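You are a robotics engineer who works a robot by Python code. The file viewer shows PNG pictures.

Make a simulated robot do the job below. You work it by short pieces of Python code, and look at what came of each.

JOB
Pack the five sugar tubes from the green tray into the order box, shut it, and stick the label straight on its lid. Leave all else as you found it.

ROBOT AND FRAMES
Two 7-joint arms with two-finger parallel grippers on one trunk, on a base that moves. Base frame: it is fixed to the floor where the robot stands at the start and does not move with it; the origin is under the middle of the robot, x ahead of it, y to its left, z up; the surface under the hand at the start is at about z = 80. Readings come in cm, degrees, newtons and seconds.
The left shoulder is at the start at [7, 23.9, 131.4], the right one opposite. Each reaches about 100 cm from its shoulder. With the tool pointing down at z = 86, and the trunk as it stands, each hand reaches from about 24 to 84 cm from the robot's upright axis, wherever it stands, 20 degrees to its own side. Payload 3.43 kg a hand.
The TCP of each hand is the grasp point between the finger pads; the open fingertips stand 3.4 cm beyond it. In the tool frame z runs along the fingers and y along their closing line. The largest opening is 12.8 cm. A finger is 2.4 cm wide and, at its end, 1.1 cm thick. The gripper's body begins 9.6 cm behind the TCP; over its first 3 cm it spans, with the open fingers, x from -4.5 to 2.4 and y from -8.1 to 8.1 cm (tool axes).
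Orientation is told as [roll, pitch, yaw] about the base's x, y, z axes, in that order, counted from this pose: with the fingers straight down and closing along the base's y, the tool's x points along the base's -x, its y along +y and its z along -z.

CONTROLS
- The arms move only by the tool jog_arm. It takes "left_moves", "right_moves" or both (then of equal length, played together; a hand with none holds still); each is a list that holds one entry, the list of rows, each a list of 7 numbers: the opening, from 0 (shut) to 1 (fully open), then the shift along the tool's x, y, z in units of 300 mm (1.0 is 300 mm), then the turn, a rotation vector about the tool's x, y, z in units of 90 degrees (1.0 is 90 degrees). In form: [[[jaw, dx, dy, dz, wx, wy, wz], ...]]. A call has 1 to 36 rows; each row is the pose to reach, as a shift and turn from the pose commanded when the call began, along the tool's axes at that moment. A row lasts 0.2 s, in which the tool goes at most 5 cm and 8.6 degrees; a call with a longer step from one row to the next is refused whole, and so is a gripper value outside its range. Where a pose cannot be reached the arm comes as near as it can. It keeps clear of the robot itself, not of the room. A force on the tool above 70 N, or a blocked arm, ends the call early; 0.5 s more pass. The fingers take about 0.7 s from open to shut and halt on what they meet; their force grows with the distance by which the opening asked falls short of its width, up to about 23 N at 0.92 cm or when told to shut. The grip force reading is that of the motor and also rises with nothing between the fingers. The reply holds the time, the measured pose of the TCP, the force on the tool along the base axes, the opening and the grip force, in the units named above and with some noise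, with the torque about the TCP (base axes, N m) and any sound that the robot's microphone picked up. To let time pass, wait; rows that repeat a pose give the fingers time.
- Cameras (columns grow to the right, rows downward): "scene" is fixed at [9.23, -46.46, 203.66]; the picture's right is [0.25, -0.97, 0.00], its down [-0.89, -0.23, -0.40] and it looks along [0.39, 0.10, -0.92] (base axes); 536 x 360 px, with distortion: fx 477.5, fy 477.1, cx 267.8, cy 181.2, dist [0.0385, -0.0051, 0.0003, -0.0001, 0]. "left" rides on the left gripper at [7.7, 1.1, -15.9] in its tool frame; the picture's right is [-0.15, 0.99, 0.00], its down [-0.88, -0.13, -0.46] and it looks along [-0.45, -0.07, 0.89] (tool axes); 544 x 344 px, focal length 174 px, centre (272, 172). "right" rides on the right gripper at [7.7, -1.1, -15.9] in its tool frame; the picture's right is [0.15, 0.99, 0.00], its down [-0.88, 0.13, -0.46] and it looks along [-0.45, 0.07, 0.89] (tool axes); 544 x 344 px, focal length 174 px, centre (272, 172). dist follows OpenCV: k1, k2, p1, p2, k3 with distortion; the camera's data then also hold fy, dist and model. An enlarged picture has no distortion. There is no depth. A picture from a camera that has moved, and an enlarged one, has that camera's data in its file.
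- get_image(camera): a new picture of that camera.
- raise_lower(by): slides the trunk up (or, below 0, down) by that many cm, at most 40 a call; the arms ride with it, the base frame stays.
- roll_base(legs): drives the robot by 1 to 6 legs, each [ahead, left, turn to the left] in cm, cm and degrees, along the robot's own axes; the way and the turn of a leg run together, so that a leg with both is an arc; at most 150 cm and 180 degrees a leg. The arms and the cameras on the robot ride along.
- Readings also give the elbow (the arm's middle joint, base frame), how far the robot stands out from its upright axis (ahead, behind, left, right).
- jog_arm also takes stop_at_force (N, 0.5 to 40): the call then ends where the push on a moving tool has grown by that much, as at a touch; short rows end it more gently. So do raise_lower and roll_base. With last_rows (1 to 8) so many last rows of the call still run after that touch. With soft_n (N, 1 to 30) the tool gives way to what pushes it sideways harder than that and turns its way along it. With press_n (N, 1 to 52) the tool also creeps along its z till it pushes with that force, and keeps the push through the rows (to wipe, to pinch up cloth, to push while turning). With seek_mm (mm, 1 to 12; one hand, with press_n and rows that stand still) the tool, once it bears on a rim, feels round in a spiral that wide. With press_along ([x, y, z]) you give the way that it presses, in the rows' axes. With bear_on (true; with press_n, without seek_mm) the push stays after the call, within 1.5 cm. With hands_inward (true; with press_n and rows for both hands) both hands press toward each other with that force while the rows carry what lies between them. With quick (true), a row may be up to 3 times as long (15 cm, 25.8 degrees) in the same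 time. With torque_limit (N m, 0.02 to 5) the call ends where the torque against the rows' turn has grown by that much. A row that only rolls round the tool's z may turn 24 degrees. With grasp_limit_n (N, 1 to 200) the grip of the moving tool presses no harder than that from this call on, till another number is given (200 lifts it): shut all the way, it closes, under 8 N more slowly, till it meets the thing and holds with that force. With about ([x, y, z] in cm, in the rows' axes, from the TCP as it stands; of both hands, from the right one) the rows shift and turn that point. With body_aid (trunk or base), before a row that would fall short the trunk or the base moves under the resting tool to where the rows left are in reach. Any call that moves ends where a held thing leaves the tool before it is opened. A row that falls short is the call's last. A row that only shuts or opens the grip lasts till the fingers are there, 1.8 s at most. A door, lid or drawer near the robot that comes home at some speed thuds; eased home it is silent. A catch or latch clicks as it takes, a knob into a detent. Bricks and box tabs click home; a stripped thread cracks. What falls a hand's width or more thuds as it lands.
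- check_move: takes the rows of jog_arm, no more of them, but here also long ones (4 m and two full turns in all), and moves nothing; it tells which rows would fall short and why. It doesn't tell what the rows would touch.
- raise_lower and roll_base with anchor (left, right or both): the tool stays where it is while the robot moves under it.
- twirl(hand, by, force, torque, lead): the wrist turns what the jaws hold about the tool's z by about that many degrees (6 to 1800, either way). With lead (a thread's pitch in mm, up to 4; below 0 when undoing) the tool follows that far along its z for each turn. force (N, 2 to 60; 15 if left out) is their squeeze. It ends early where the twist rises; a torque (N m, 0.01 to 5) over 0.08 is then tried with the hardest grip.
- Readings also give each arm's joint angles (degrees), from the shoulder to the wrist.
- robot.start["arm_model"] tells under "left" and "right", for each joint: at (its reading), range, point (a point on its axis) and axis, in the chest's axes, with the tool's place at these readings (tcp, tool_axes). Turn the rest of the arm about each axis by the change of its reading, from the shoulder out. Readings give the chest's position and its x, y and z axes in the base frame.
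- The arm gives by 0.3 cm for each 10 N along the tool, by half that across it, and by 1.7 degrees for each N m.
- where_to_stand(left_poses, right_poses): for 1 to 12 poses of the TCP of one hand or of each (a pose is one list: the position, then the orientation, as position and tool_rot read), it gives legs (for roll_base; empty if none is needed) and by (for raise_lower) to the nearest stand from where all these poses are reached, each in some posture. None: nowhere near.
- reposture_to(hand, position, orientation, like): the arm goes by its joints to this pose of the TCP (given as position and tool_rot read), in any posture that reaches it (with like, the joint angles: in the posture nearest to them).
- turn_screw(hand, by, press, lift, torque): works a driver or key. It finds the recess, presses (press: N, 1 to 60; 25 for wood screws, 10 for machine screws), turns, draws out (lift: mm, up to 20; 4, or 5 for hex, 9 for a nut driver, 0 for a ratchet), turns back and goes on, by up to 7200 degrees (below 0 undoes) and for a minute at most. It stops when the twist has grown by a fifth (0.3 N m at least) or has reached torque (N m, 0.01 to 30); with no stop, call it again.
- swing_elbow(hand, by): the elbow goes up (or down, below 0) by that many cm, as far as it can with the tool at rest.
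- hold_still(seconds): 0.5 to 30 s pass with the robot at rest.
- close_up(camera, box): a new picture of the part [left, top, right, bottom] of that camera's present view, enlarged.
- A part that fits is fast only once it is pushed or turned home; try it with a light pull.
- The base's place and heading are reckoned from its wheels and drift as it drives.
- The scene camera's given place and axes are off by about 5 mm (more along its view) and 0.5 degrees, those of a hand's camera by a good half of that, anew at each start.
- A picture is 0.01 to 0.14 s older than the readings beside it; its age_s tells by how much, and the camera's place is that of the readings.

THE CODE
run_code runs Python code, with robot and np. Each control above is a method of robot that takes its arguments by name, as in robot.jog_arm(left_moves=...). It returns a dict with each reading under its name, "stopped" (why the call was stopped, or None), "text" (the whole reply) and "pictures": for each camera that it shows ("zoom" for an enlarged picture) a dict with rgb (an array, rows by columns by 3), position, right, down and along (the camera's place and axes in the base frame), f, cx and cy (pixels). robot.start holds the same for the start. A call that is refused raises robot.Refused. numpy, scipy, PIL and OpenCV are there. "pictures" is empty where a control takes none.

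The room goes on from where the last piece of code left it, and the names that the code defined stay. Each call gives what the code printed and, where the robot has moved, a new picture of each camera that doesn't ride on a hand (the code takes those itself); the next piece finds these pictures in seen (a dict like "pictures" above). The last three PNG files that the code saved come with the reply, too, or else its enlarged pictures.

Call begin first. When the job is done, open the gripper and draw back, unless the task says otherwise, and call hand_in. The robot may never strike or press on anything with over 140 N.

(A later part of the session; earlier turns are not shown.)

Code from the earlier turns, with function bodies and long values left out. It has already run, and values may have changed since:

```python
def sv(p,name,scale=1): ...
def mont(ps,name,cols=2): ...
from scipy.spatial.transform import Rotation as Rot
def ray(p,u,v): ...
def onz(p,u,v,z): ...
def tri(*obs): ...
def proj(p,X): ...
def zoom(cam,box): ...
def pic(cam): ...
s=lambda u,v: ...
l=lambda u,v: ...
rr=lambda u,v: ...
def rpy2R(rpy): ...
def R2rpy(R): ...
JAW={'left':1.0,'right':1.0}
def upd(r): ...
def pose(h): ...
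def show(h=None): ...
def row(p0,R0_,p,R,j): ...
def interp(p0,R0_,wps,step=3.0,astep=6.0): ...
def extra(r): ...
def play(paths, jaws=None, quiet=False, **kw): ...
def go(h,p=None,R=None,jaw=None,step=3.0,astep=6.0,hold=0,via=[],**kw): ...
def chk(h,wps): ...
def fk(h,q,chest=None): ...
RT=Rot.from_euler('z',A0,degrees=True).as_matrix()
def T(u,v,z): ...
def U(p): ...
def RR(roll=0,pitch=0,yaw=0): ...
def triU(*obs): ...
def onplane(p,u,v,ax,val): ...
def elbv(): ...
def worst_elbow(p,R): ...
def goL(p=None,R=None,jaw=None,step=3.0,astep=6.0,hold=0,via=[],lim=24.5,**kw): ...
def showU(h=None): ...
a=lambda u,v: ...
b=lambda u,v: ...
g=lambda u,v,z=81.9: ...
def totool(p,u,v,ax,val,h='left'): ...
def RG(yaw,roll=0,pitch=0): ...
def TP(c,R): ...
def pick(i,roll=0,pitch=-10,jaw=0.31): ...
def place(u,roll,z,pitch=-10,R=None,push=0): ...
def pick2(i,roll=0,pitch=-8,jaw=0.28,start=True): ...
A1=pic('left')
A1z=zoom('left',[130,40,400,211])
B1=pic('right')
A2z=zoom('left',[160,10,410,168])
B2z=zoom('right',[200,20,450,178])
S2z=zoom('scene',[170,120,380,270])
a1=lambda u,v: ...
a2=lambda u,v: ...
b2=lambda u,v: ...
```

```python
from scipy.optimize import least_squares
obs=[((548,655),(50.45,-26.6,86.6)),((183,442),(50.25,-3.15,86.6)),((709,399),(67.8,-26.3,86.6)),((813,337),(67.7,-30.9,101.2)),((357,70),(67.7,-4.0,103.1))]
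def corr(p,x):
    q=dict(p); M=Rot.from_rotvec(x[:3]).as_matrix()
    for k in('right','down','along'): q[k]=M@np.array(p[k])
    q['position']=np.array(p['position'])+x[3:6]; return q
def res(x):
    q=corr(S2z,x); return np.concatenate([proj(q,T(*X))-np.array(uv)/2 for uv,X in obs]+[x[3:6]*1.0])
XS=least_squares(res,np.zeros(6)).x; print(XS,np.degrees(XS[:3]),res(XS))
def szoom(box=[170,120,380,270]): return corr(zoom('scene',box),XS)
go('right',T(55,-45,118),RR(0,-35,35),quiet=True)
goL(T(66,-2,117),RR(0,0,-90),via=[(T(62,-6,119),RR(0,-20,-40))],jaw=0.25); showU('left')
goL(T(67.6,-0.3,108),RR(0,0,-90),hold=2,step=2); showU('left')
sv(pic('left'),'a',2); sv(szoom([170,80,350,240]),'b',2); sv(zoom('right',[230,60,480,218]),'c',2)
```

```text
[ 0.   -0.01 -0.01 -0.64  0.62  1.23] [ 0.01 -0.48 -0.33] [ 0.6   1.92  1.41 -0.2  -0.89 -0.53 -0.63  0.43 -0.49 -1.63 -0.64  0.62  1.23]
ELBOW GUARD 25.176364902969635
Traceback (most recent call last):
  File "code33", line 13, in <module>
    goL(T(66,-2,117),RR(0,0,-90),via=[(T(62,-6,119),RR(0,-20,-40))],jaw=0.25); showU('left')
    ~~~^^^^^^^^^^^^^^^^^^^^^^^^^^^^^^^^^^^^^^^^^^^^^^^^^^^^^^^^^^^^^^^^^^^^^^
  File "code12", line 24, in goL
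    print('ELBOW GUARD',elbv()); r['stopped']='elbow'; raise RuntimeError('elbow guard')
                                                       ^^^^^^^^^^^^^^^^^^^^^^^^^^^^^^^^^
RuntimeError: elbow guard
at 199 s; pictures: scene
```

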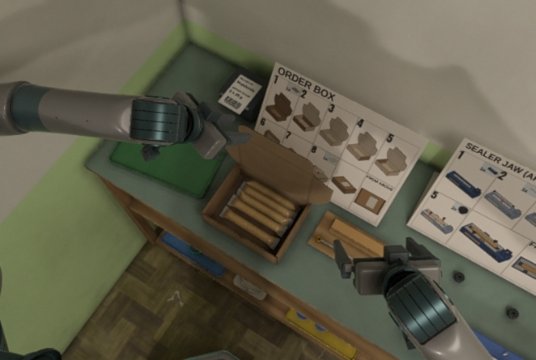

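```python
showU()
p,R=pose('left')
print([round(worst_elbow(*x),1) for x in interp(p,R,[(T(69,-8,117),RR(0,0,-90)),(T(67.6,-0.3,115),RR(0,0,-90)),(T(67.6,-0.3,108),RR(0,0,-90))])])
goL(T(69,-8,117),RR(0,0,-90),jaw=0.25,lim=25.8); showU('left')
goL(T(67.6,-0.3,114.5),RR(0,0,-90))
goL(T(67.6,-0.3,108),RR(0,0,-90),hold=2,step=2); showU('left')
sv(pic('left'),'a',2); sv(szoom([170,80,350,240]),'b',2); sv(zoom('right',[230,60,480,218]),'c',2)
```

```text
left uvz [ 60.86  -8.25 119.46] rpy [  3.1 -36.7 -19.6] F [ 0.22  0.28 -0.3 ] T [ 0.02  0.03 -0.03] w 4.71 g 1.2 elb [ 31.14  25.18 135.42] q [ 65  56 -71 127  48 -74  51]
right uvz [ 54.91 -45.05 117.93] rpy [  0.  -35.   35.1] F [-0.2  -1.01  0.1 ] T [ 0.03 -0.02 -0.01] w 12.82 g 0.0 elb [ 33.52 -82.14 122.89] q [  46   40  -50  133 -133   89 -144]
[np.float64(25.9), np.float64(25.6), np.float64(25.2), np.float64(24.7), np.float64(24.1), np.float64(23.4), np.float64(22.6), np.float64(21.7), np.float64(20.7), np.float64(19.6), np.float64(18.4), np.float64(17.2), np.float64(15.9), np.float64(14.5), np.float64(16.2), np.float64(17.8), np.float64(19.3), np.float64(19.1), np.float64(18.8), np.float64(18.5)]
left uvz [ 68.98  -8.1  117.02] rpy [ -0.3   0.3 -90.2] F [-0.44  0.38  0.5 ] T [0.04 0.01 0.04] w 3.19 g 0.0 elb [ 42.81  13.68 140.75] q [ 81  36 -83  83  83 -91 -44]
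left uvz [ 67.61  -0.29 107.96] rpy [ -0.2  -0.1 -90. ] F [ 0.06  0.13 -0.3 ] T [-0.01 -0.01  0.  ] w 3.19 g 0.2 elb [ 38.86  18.09 136.76] q [ 74  43 -84  81  79 -83 -52]
at 206 s; pictures: scene, a.png, b.png, c.png
```

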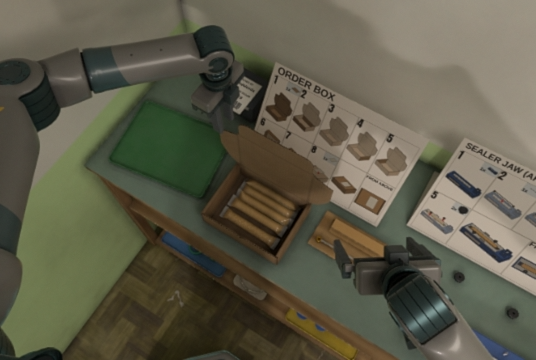

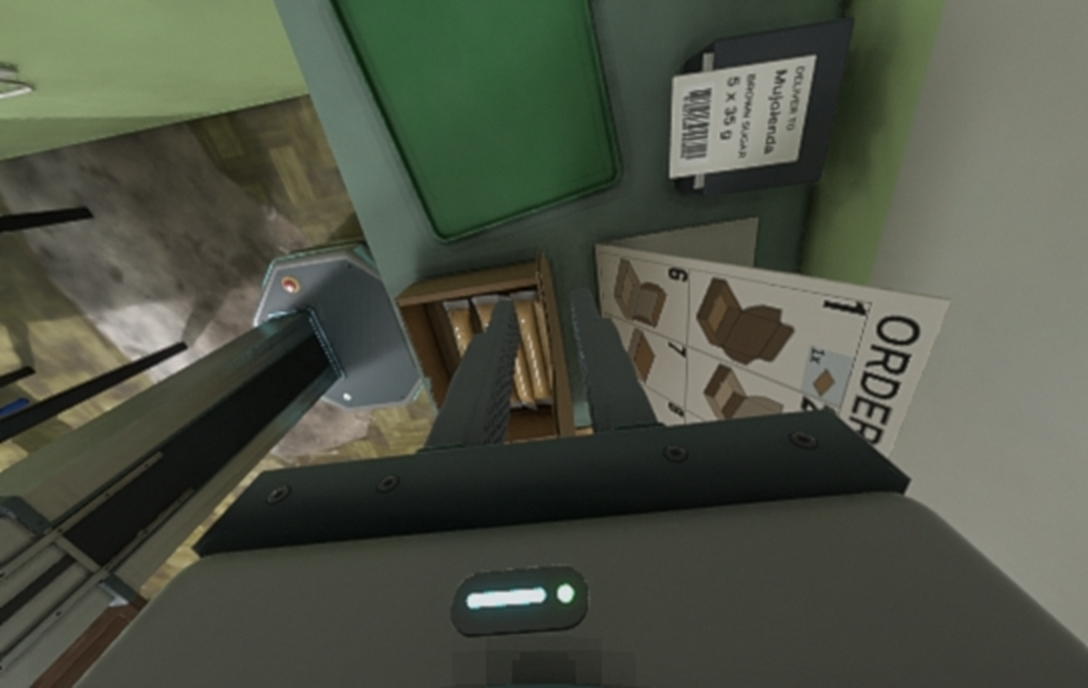

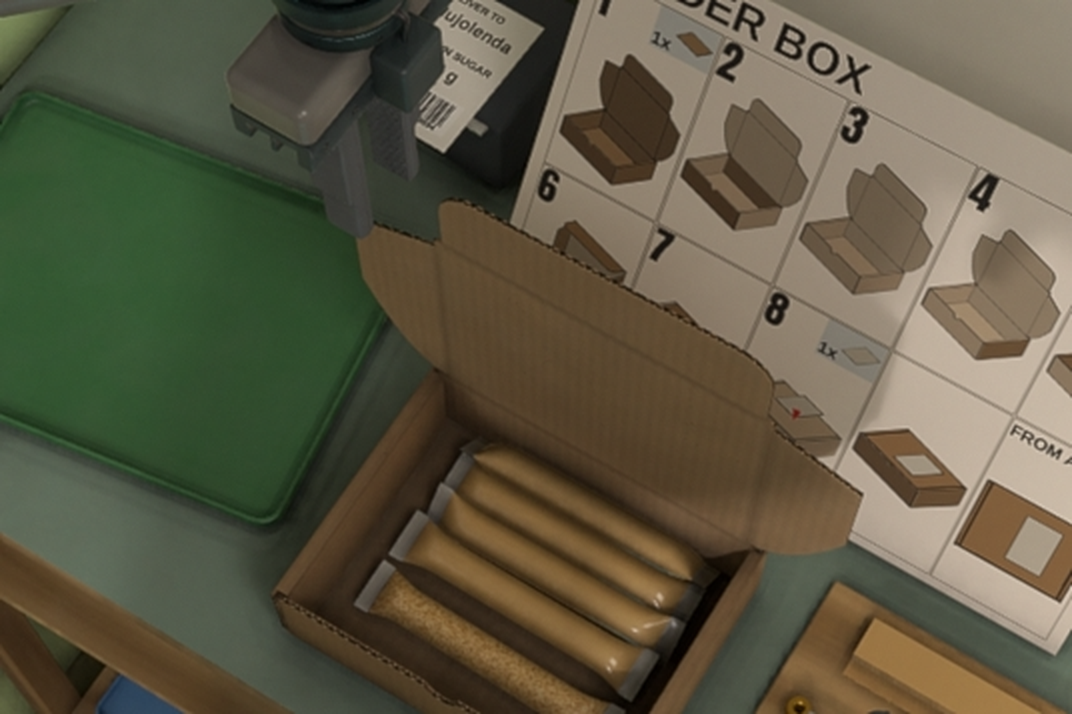

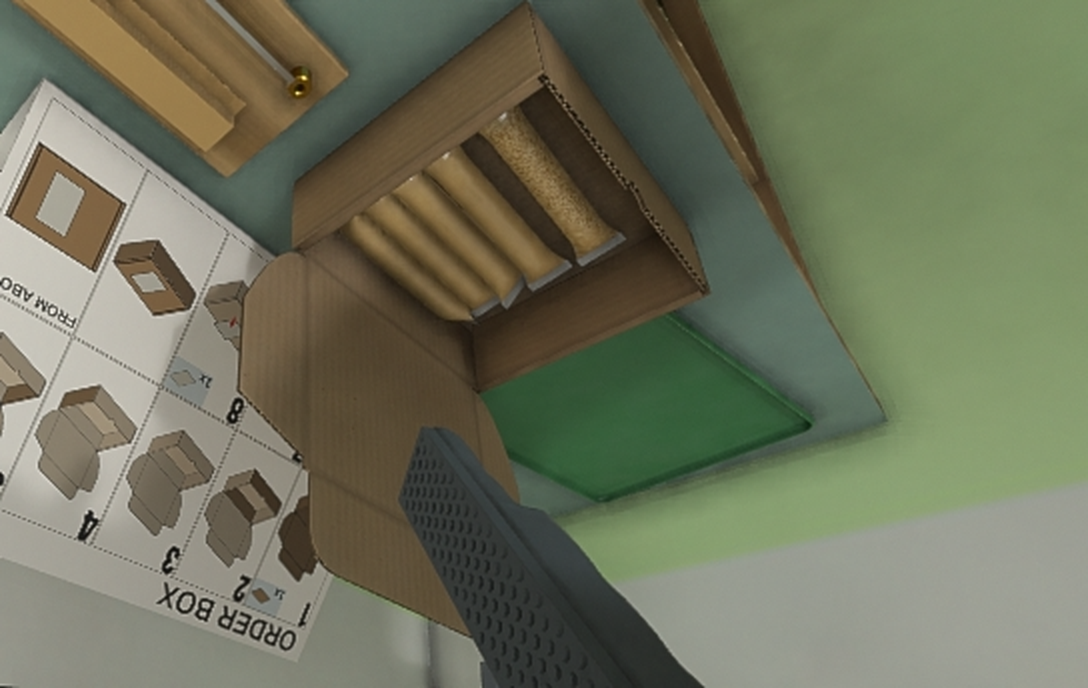

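```python
LBz=zoom('left',[320,0,440,105]); E1=zoom('left',[220,110,330,225]); sv(E1,'a',2)
r=goL(T(67.7,-0.3,101.5),RR(0,0,-90),step=0.6,stop_at_force=3); showU('left')
go('left',jaw=0.045,hold=4,quiet=True); 
r=upd(robot.hold_still(seconds=1.5)); showU('left')
def flapL(b,C=(67.7,-4.1),rad=3.8,z=101.5):
    t=np.radians(b); return (T(C[0]-rad*np.sin(t),C[1]+rad*np.cos(t),z),RR(0,0,-90+b))
play({'left':[flapL(b) for b in np.arange(3,46,3)]},quiet=True)
r=upd(robot.hold_still(seconds=1.5)); showU('left')
sv(pic('left'),'b',2); sv(szoom([170,80,350,280]),'c',2)
```

```text
left uvz [ 67.77  -0.44 101.56] rpy [  0.3   0.1 -90.1] F [ 0.24 -1.08  0.5 ] T [ 0.01 -0.01  0.  ] w 3.19 g 0.2 elb [ 39.01  16.62 133.74] q [ 69  40 -86  77  76 -77 -53]
left uvz [ 67.74  -0.32 101.49] rpy [  0.1   0.1 -90.1] F [-0.6  -0.09  0.6 ] T [-0.01  0.02  0.  ] w 0.68 g 0.4 elb [ 39.01  16.62 133.74] q [ 69  40 -86  76  76 -77 -54]
left uvz [ 64.98  -1.29 101.42] rpy [ -0.1  -0.1 -44.9] F [-1.2  -0.18  0.9 ] T [-0.02  0.07 -0.13] w 0.77 g 5.9 elb [ 37.7   18.   132.41] q [ 66  43 -83  83  74 -79  -4]
at 217 s; pictures: scene, a.png, b.png, c.png
```

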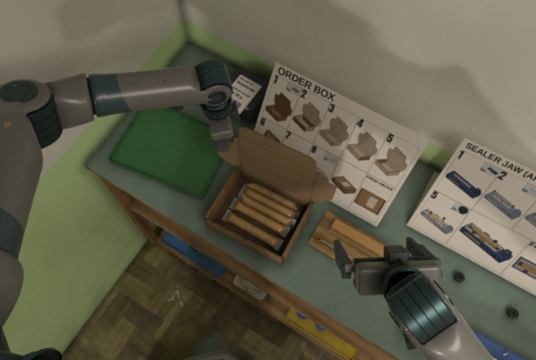

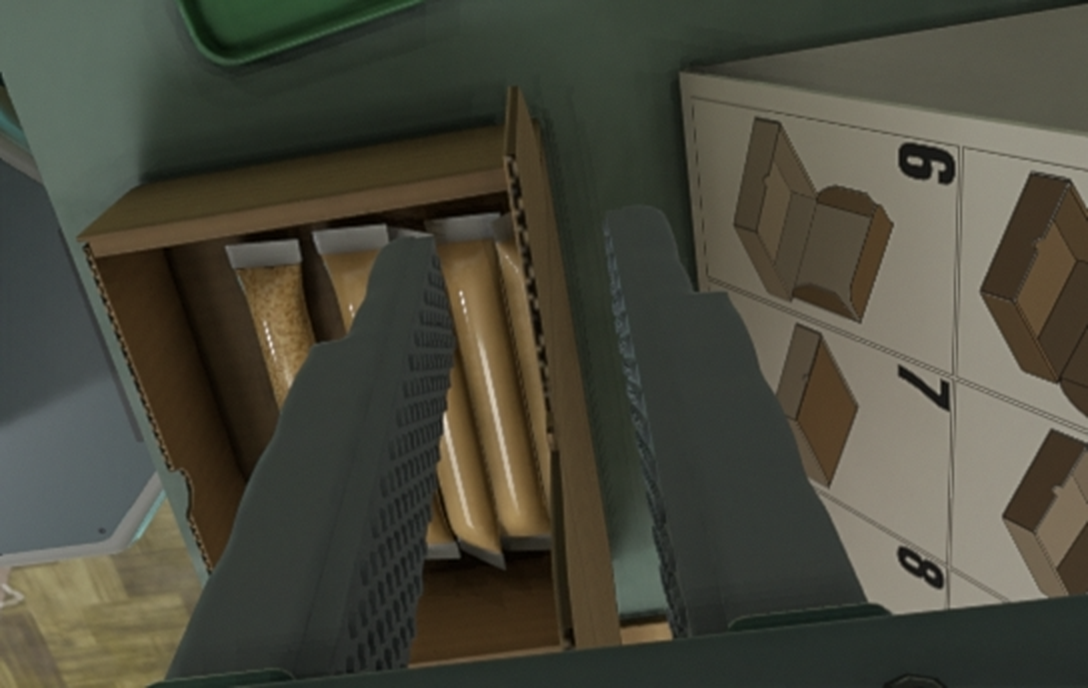

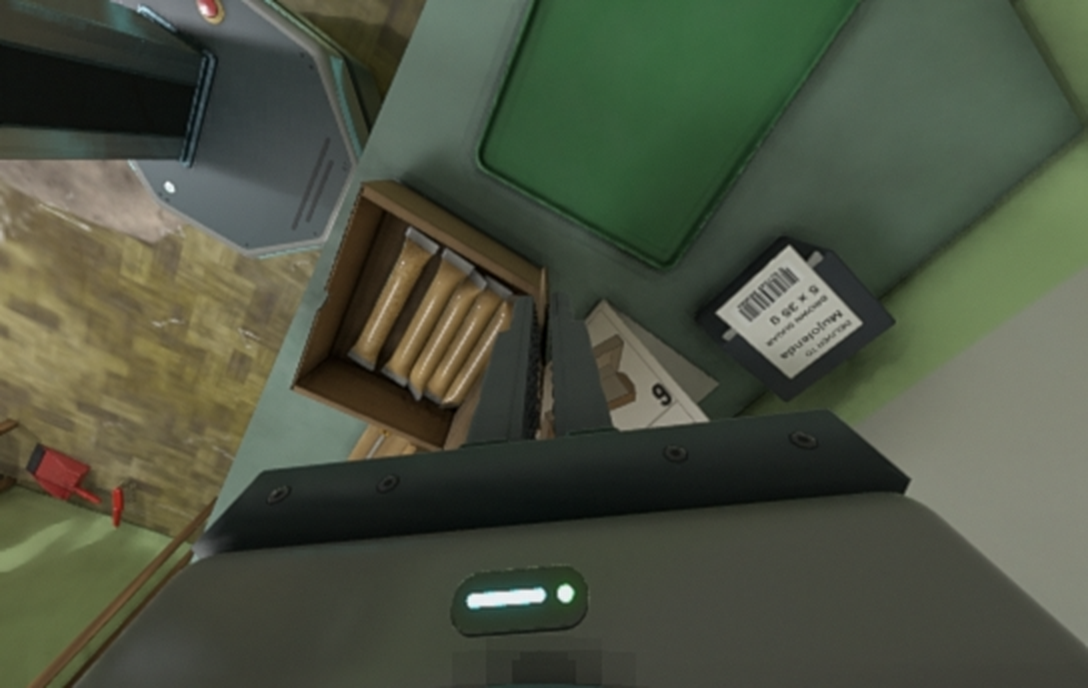

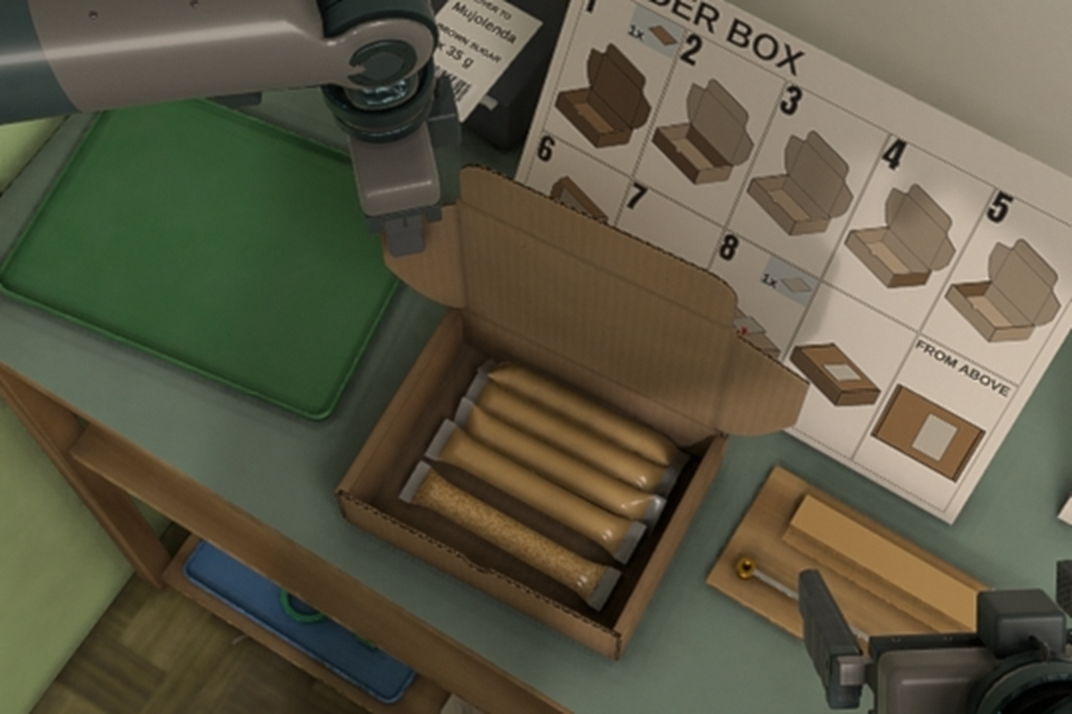

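```python
S3=szoom([170,80,350,280])
for n,uv in dict(FR=(621,630),FL=(337,491),BR=(727,436),BL=(456,308)).items(): print(n,onplane(S3,uv[0]/2,uv[1]/2,2,86.6))
go('right',T(47,-32,100),RR(0,-40,3),jaw=0.3,quiet=True); showU('right')
go('right',T(50,-27.3,92),RR(0,-40,3),hold=2,quiet=True); showU('right')
B3=pic('right'); sv(B3,'a',2); sv(szoom([170,130,380,300]),'b',2)
```

```text
FR [ 51.7  -27.64  86.6 ]
FL [49.57 -4.57 86.6 ]
BR [ 68.52 -26.66  86.6 ]
BL [66.64 -3.74 86.6 ]
right uvz [ 47.05 -31.8   99.98] rpy [ -0.2 -40.2   3. ] F [-0.79 -0.15 -0.2 ] T [ 0.   -0.01  0.  ] w 3.81 g 0.1 elb [ 44.29 -63.03 125.24] q [  64   12 -114  121 -164   99  -65]
right uvz [ 50.03 -27.26  92.08] rpy [  0.2 -39.7   2.8] F [-0.63  0.32 -0.4 ] T [-0.02 -0.02  0.  ] w 3.81 g 0.1 elb [ 44.31 -57.73 124.18] q [  62    5 -120  103 -164   86  -61]
at 222 s; pictures: scene, a.png, b.png
```

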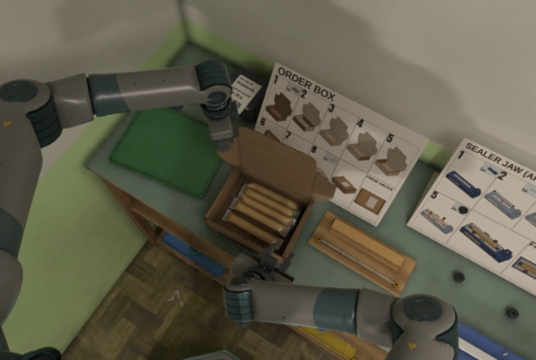

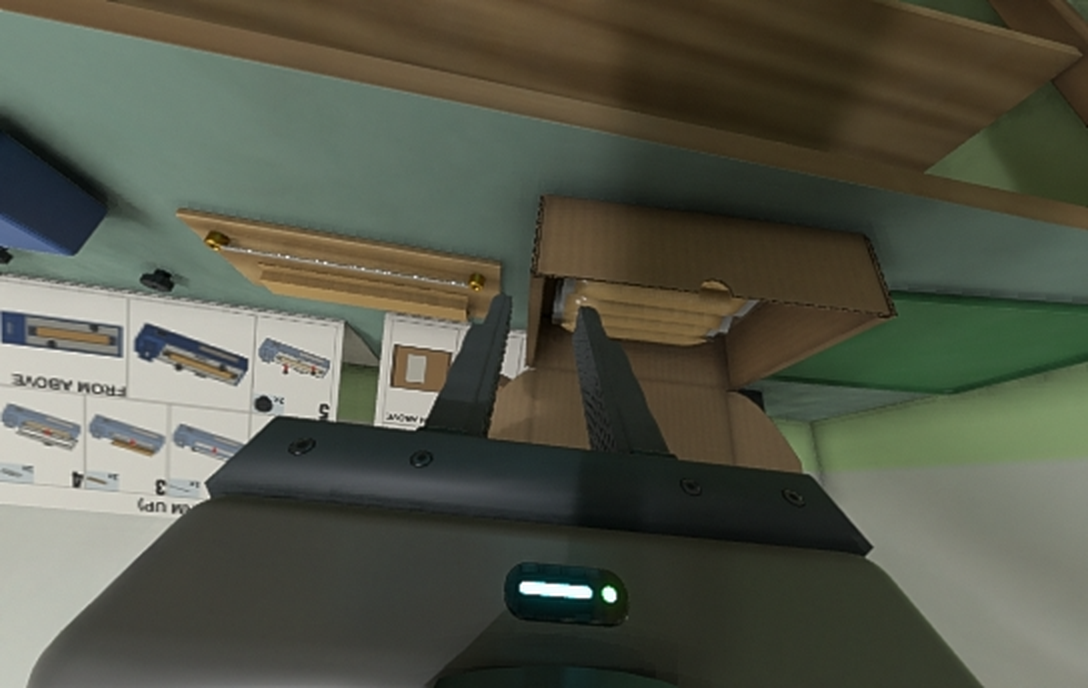

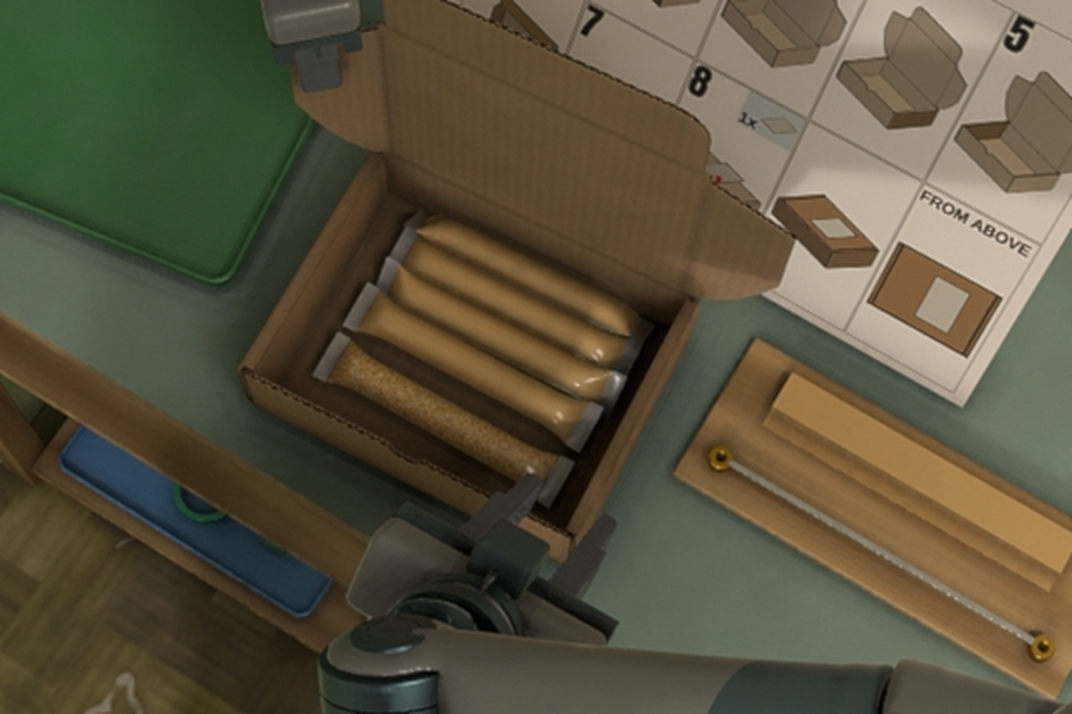

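```python
Bz=zoom('right',[235,85,475,237]); 
for n,uv in dict(FR=(531,275),BR=(526,367),FL=(896,316),BRin=(534,367)).items(): print(n,onplane(B3,uv[0]/2,uv[1]/2,2,86.6))
r=go('right',T(53.9,-27.1,87.1),RR(0,-40,4),step=0.6,stop_at_force=3,quiet=True); showU('right')
sv(zoom('right',[200,100,360,201]),'a',2)
```

```text
FR [ 52.77 -28.13  86.6 ]
BR [ 70.5  -26.41  86.6 ]
FL [50.39 -4.24 86.6 ]
BRin [ 70.13 -25.56  86.6 ]
right uvz [ 53.95 -27.11  87.18] rpy [ -0.1 -39.7   3.7] F [-0.6  -0.09  0.5 ] T [-0.   -0.03  0.01] w 3.81 g 0.0 elb [ 44.01 -55.99 124.01] q [  62    3 -124   91 -164   75  -60]
at 225 s; pictures: scene, a.png
```

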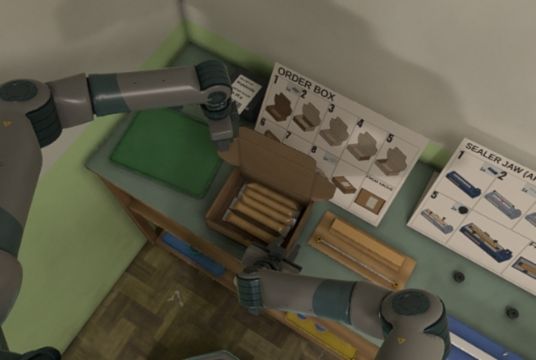

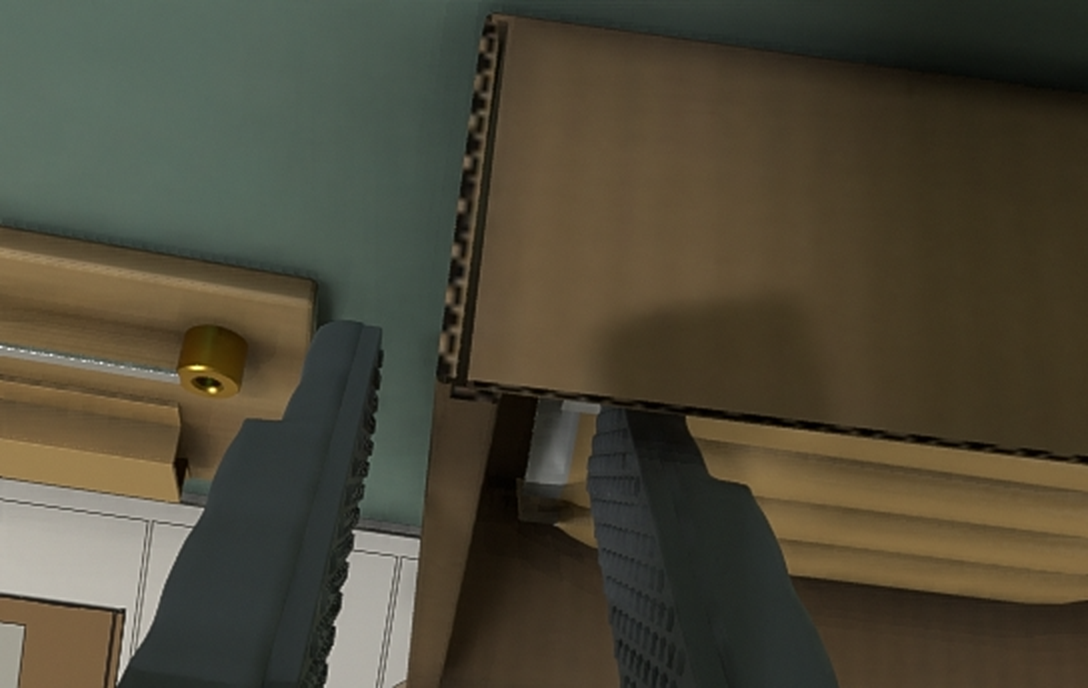

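```python
go('right',T(53.9,-27.35,87.1),RR(0,-40,4.5),quiet=True)
go('right',jaw=0.0,hold=1,grasp_limit_n=16,quiet=True)
r=upd(robot.hold_still(seconds=1)); showU()
S3=szoom([190,100,340,270]); sv(S3,'a',2)
E2=zoom('left',[130,75,350,230]); sv(E2,'b',2)
```

```text
left uvz [ 64.95  -1.27 101.42] rpy [  0.   -0.3 -44.8] F [-0.15  0.79  0.8 ] T [-0.04  0.03 -0.1 ] w 0.65 g 3.2 elb [ 37.58  18.   132.82] q [ 67  43 -83  84  74 -79  -4]
right uvz [ 53.79 -27.41  87.13] rpy [ -0.1 -40.2   4.9] F [-0.43 -1.93  0.3 ] T [-0.04 -0.03 -0.01] w 0.89 g 14.6 elb [ 44.55 -55.37 125.21] q [  64    2 -127   92 -164   74  -58]
at 228 s; pictures: scene, a.png, b.png
```

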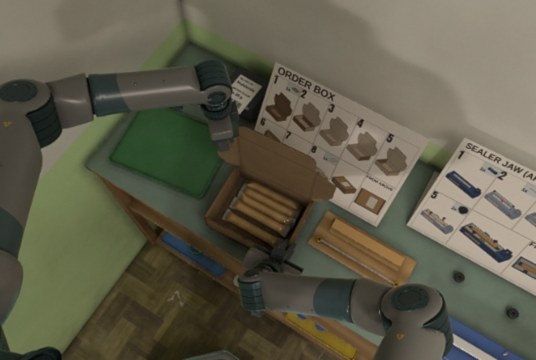

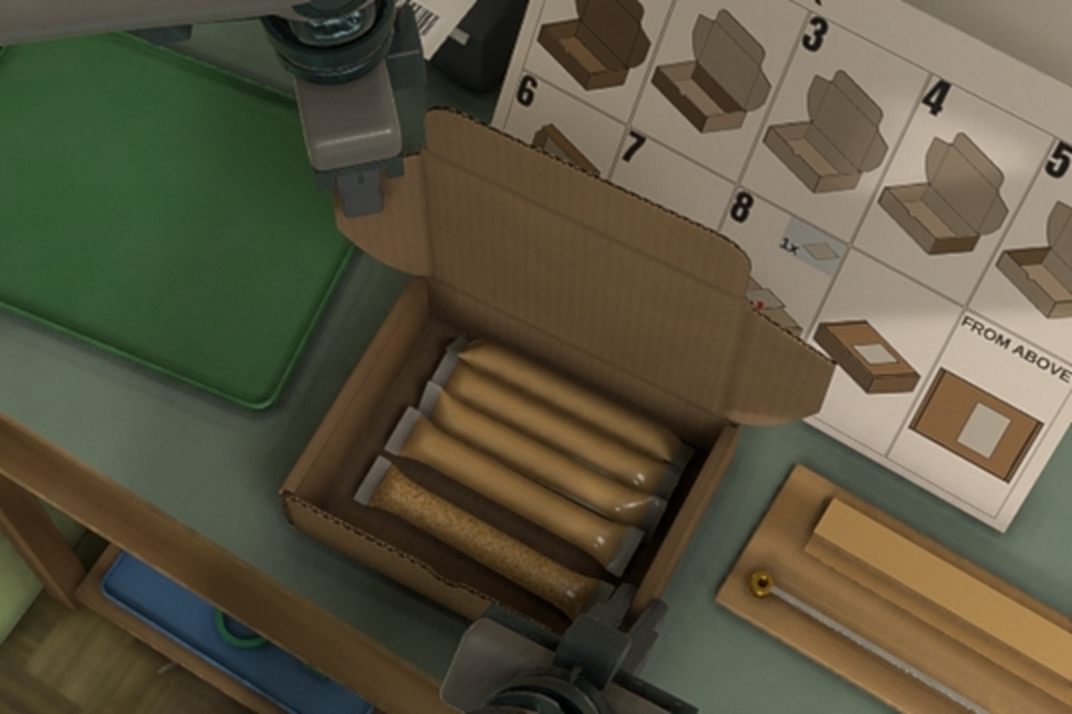

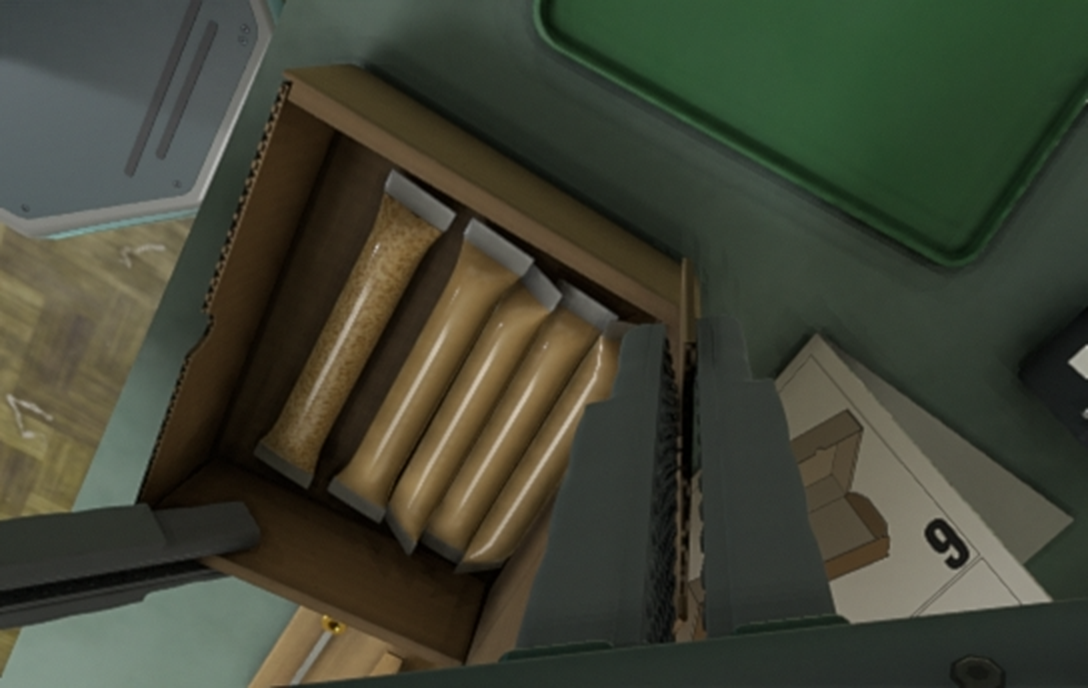

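```python
for n,uv,z in [('Lroot',(421,151),103.1),('Llow',(430,277),86.9),('Rroot',(750,306),103.1),('Rlow',(727,418),86.9),('FL',(279,492),86.6)]: print(n,onplane(S3,uv[0]/2,uv[1]/2,2,z))
print('FL',onplane(E2,287/2,71/2,2,86.6),'BL',onplane(E2,680/2,288/2,2,86.6))
C=(67.7,-4.8)
def fl(b): 
    k=min(1,(b-45)/15); return flapL(b,C=(67.7*(1-k)+C[0]*k,-4.1*(1-k)+C[1]*k),rad=3.8+0.3*k)
for b0,b1 in [(45,75),(75,105)]:
    play({'left':[fl(b) for b in np.arange(b0+3,b1+1,3)]},quiet=True)
    r=upd(robot.hold_still(seconds=1.5)); showU()
sv(szoom([190,100,340,270]),'a',2); sv(pic('left'),'b',2)
```

```text
Lroot [ 67.31  -4.41 103.1 ]
Llow [66.93 -4.28 86.9 ]
Rroot [ 68.81 -25.48 103.1 ]
Rlow [ 68.63 -25.66  86.9 ]
FL [49.59 -4.41 86.6 ]
FL [49.44 -4.71 86.6 ] BL [65.62 -2.67 86.6 ]
left uvz [ 64.14  -2.88 101.49] rpy [  0.6  -0.  -28.1] F [ 0.29  0.73 -0.4 ] T [ 0.1  -0.04 -0.02] w 0.57 g 1.9 elb [ 37.79  17.79 132.2 ] q [ 66  42 -83  86  72 -80  16]
right uvz [ 53.83 -27.42  87.13] rpy [ -0.2 -40.2   4.6] F [-1.37 -1.29  0.  ] T [-0.02 -0.05  0.  ] w 0.89 g 14.6 elb [ 44.64 -55.52 125.  ] q [  64    2 -127   92 -164   74  -58]
Traceback (most recent call last):
  File "code39", line 8, in <module>
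    play({'left':[fl(b) for b in np.arange(b0+3,b1+1,3)]},quiet=True)
    ~~~~^^^^^^^^^^^^^^^^^^^^^^^^^^^^^^^^^^^^^^^^^^^^^^^^^^^^^^^^^^^^^
  File "code5", line 46, in play
    r=upd(robot.jog_arm(**args,**kw))
          ~~~~~~~~~~~~~^^^^^^^^^^^^^
Refused: row 1 steps farther than a row can; nothing moved
at 231 s; pictures: scene
```

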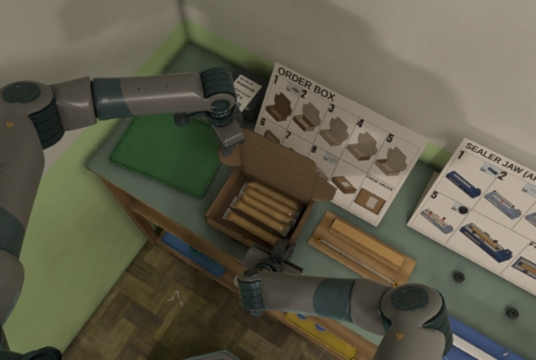

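```python
def play(paths,jaws=None,quiet=False,**kw):
    jaws=jaws or {}
    for h in jaws: JAW[h]=jaws[h]
    n=max(len(v) for v in paths.values())
    paths={h:v+[v[-1]]*(n-len(v)) for h,v in paths.items()}
    for i0 in range(0,n,36):
        args={}
        for h,v in paths.items():
            p0,R0_=pose(h)
            args[h+'_moves']=[[row(p0,R0_,p,R,JAW[h]) for p,R in v[i0:i0+36]]]
        r=upd(robot.jog_arm(**args,**kw))
        for ln in r['text'].split('\n'):
            if not any(ln.startswith(k) for k in ('clock','left_','right_','trunk travel','robot x','stands out','chest','stops so far')) and 'joints allow' not in ln: print('  >',ln)
        if r['stopped']: break
    return r
sv(szoom([190,100,340,270]),'a',2); sv(zoom('left',[130,75,350,230]),'b',2)
```

```text
at 231 s; pictures: a.png, b.png
```

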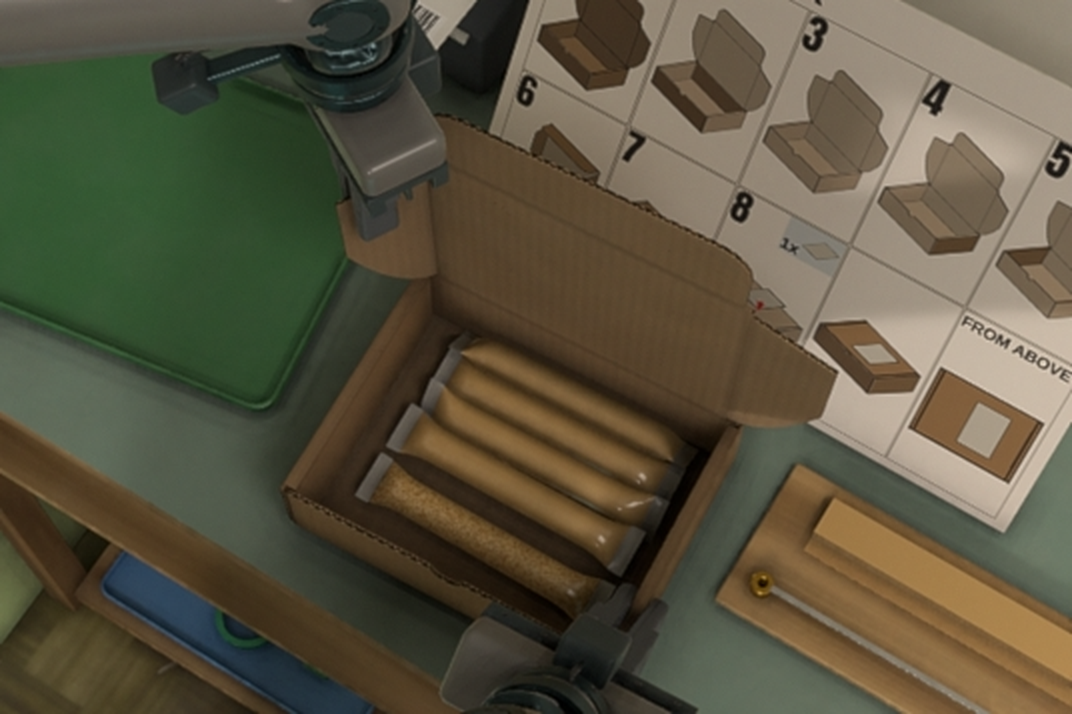

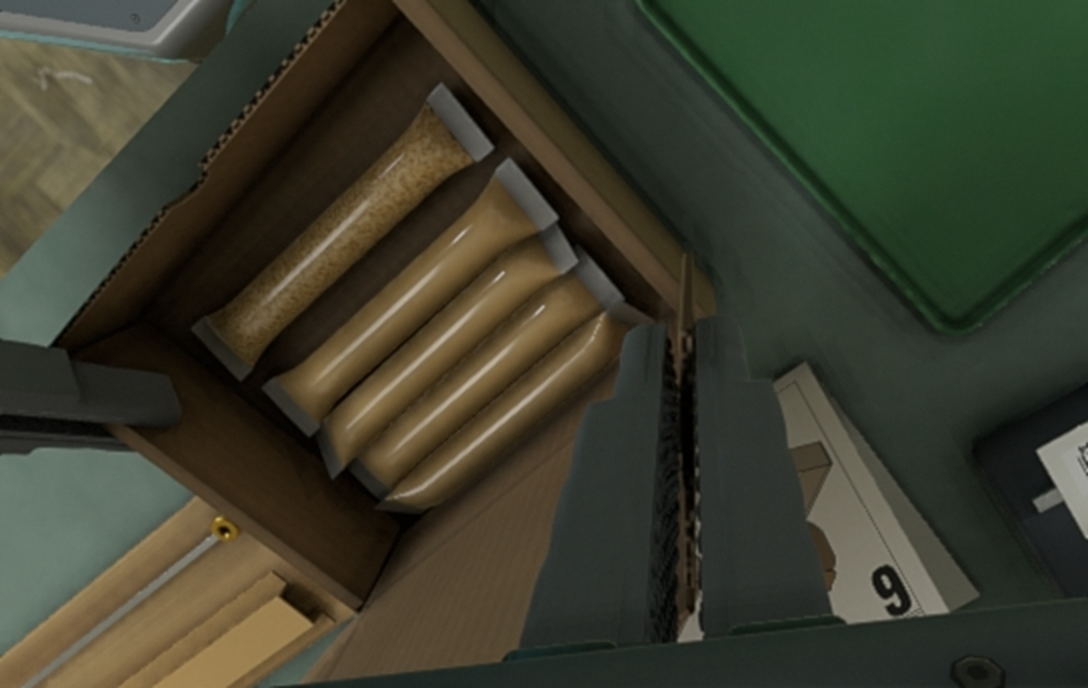

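```python
def curb(): return R2rpy(RT.T@pose('left')[1])[2]+90
def foldL_to(b1,C,rad=4.0,db=3):
    for k in range(6):
        b0=curb()
        if abs(b1-b0)<1.5: break
        n=int(np.ceil(abs(b1-b0)/db))
        r=play({'left':[flapL(b,C=C,rad=rad) for b in np.linspace(b0,b1,n+1)[1:]]})
        if r['stopped'] and 'left the tool' not in r['stopped']: break
    upd(robot.hold_still(seconds=1.5)); showU()
foldL_to(95,(67.45,-4.65))
foldL_to(120,(67.45,-4.65))
foldL_to(138,(67.45,-4.65))
sv(szoom([190,100,340,270]),'a',2); sv(pic('left'),'b',2); sv(zoom('right',[200,120,460,285]),'c',2)
```

```text
left uvz [ 63.36  -4.94 101.49] rpy [ 0.1 -0.1  5.1] F [-0.62  1.59 -0.9 ] T [ 0.05 -0.04  0.02] w 0.56 g 0.9 elb [ 37.94  16.97 130.44] q [ 63  41 -79  88  70 -83  52]
right uvz [ 53.84 -27.42  87.13] rpy [ -0.2 -40.2   4.5] F [-0.77 -1.2   1.4 ] T [ 0.03 -0.02 -0.02] w 0.89 g 15.1 elb [ 44.64 -55.52 125.  ] q [  64    2 -127   92 -164   74  -58]
left uvz [ 64.1   -6.7  101.65] rpy [ 0.2  0.5 30.1] F [ 0.02  3.16 -0.4 ] T [ 0.03 -0.01  0.01] w 0.56 g 0.9 elb [ 38.7   15.28 129.73] q [ 63  38 -77  86  69 -85  76]
right uvz [ 53.84 -27.42  87.13] rpy [ -0.2 -40.2   4.4] F [ 0.14 -1.74  0.1 ] T [ 0.01  0.   -0.15] w 0.89 g 14.9 elb [ 44.64 -55.52 125.  ] q [  64    2 -127   92 -164   74  -58]
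left uvz [ 64.73  -7.64 101.44] rpy [-0.1 -0.2 47.5] F [-0.64  2.95  0.3 ] T [ 0.08  0.02 -0.03] w 0.58 g 0.9 elb [ 38.87  14.27 128.87] q [ 61  37 -74  86  67 -86  94]
right uvz [ 53.85 -27.41  87.13] rpy [ -0.3 -40.2   4.4] F [ 0.59 -1.17 -0.2 ] T [-0.02 -0.01 -0.21] w 0.9 g 14.7 elb [ 44.64 -55.52 125.  ] q [  64    2 -127   92 -164   74  -58]
at 243 s; pictures: scene, a.png, b.png, c.png
```

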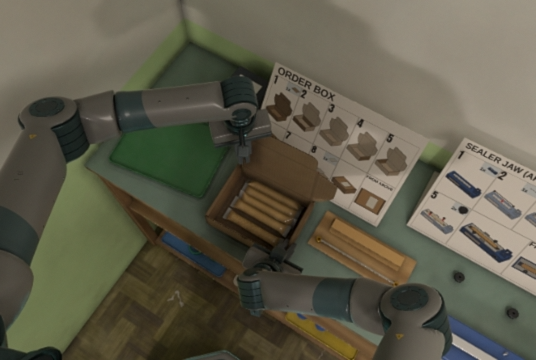

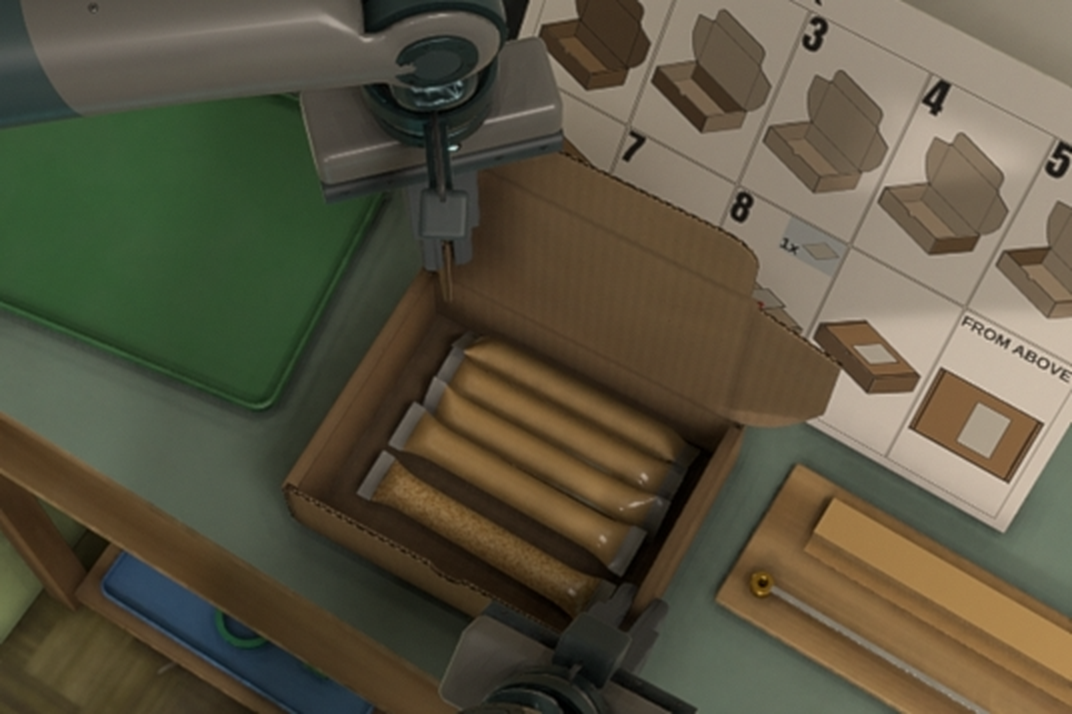

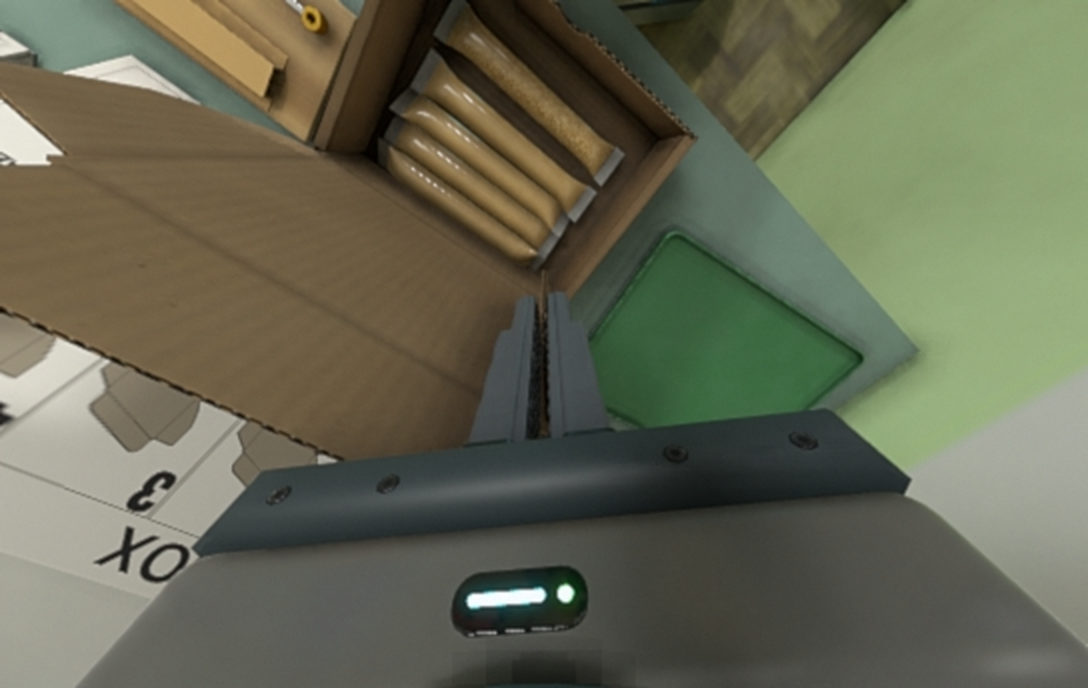

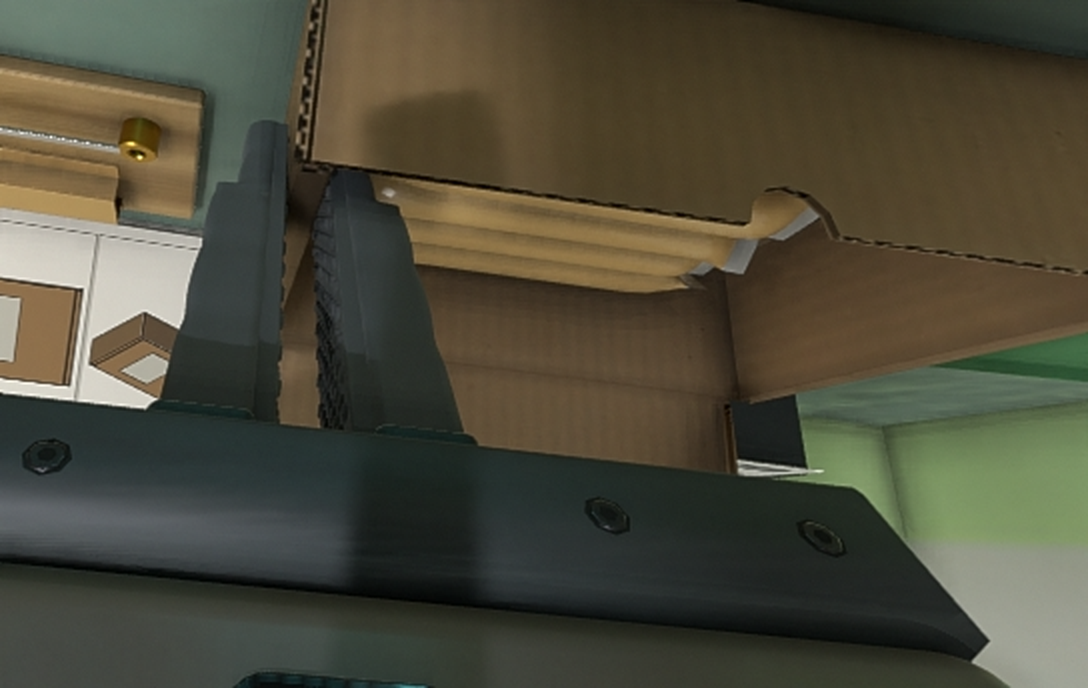

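```python
foldL_to(122,(67.45,-4.65))
go('left',jaw=0.16,hold=3)
p,R=pose('left')
goL(p+T(-0.5,0.5,8),R,step=1.5,hold=3); showU('left')
Sx=szoom([190,100,340,270]); sv(Sx,'a',2); E3=zoom('left',[150,60,370,200]); sv(E3,'b',2)
```

```text
left uvz [ 64.17  -6.88 101.45] rpy [-0.  -0.1 32.5] F [-0.08  2.18 -0.2 ] T [ 0.04 -0.01  0.01] w 0.53 g 0.2 elb [ 38.5   15.35 129.4 ] q [ 62  38 -76  87  68 -85  79]
right uvz [ 53.85 -27.41  87.13] rpy [ -0.3 -40.2   4.4] F [-0.17 -1.74 -0.9 ] T [ 0.03 -0.06 -0.14] w 0.9 g 14.9 elb [ 44.64 -55.52 125.  ] q [  64    2 -127   92 -164   74  -58]
left uvz [ 63.53  -6.33 109.38] rpy [ 0.  -0.2 32.5] F [-0.06 -0.13 -0.1 ] T [-0.03 -0.04 -0.03] w 2.02 g 0.2 elb [ 38.51  17.19 132.99] q [ 67  41 -73  94  72 -92  82]
at 249 s; pictures: scene, a.png, b.png
```

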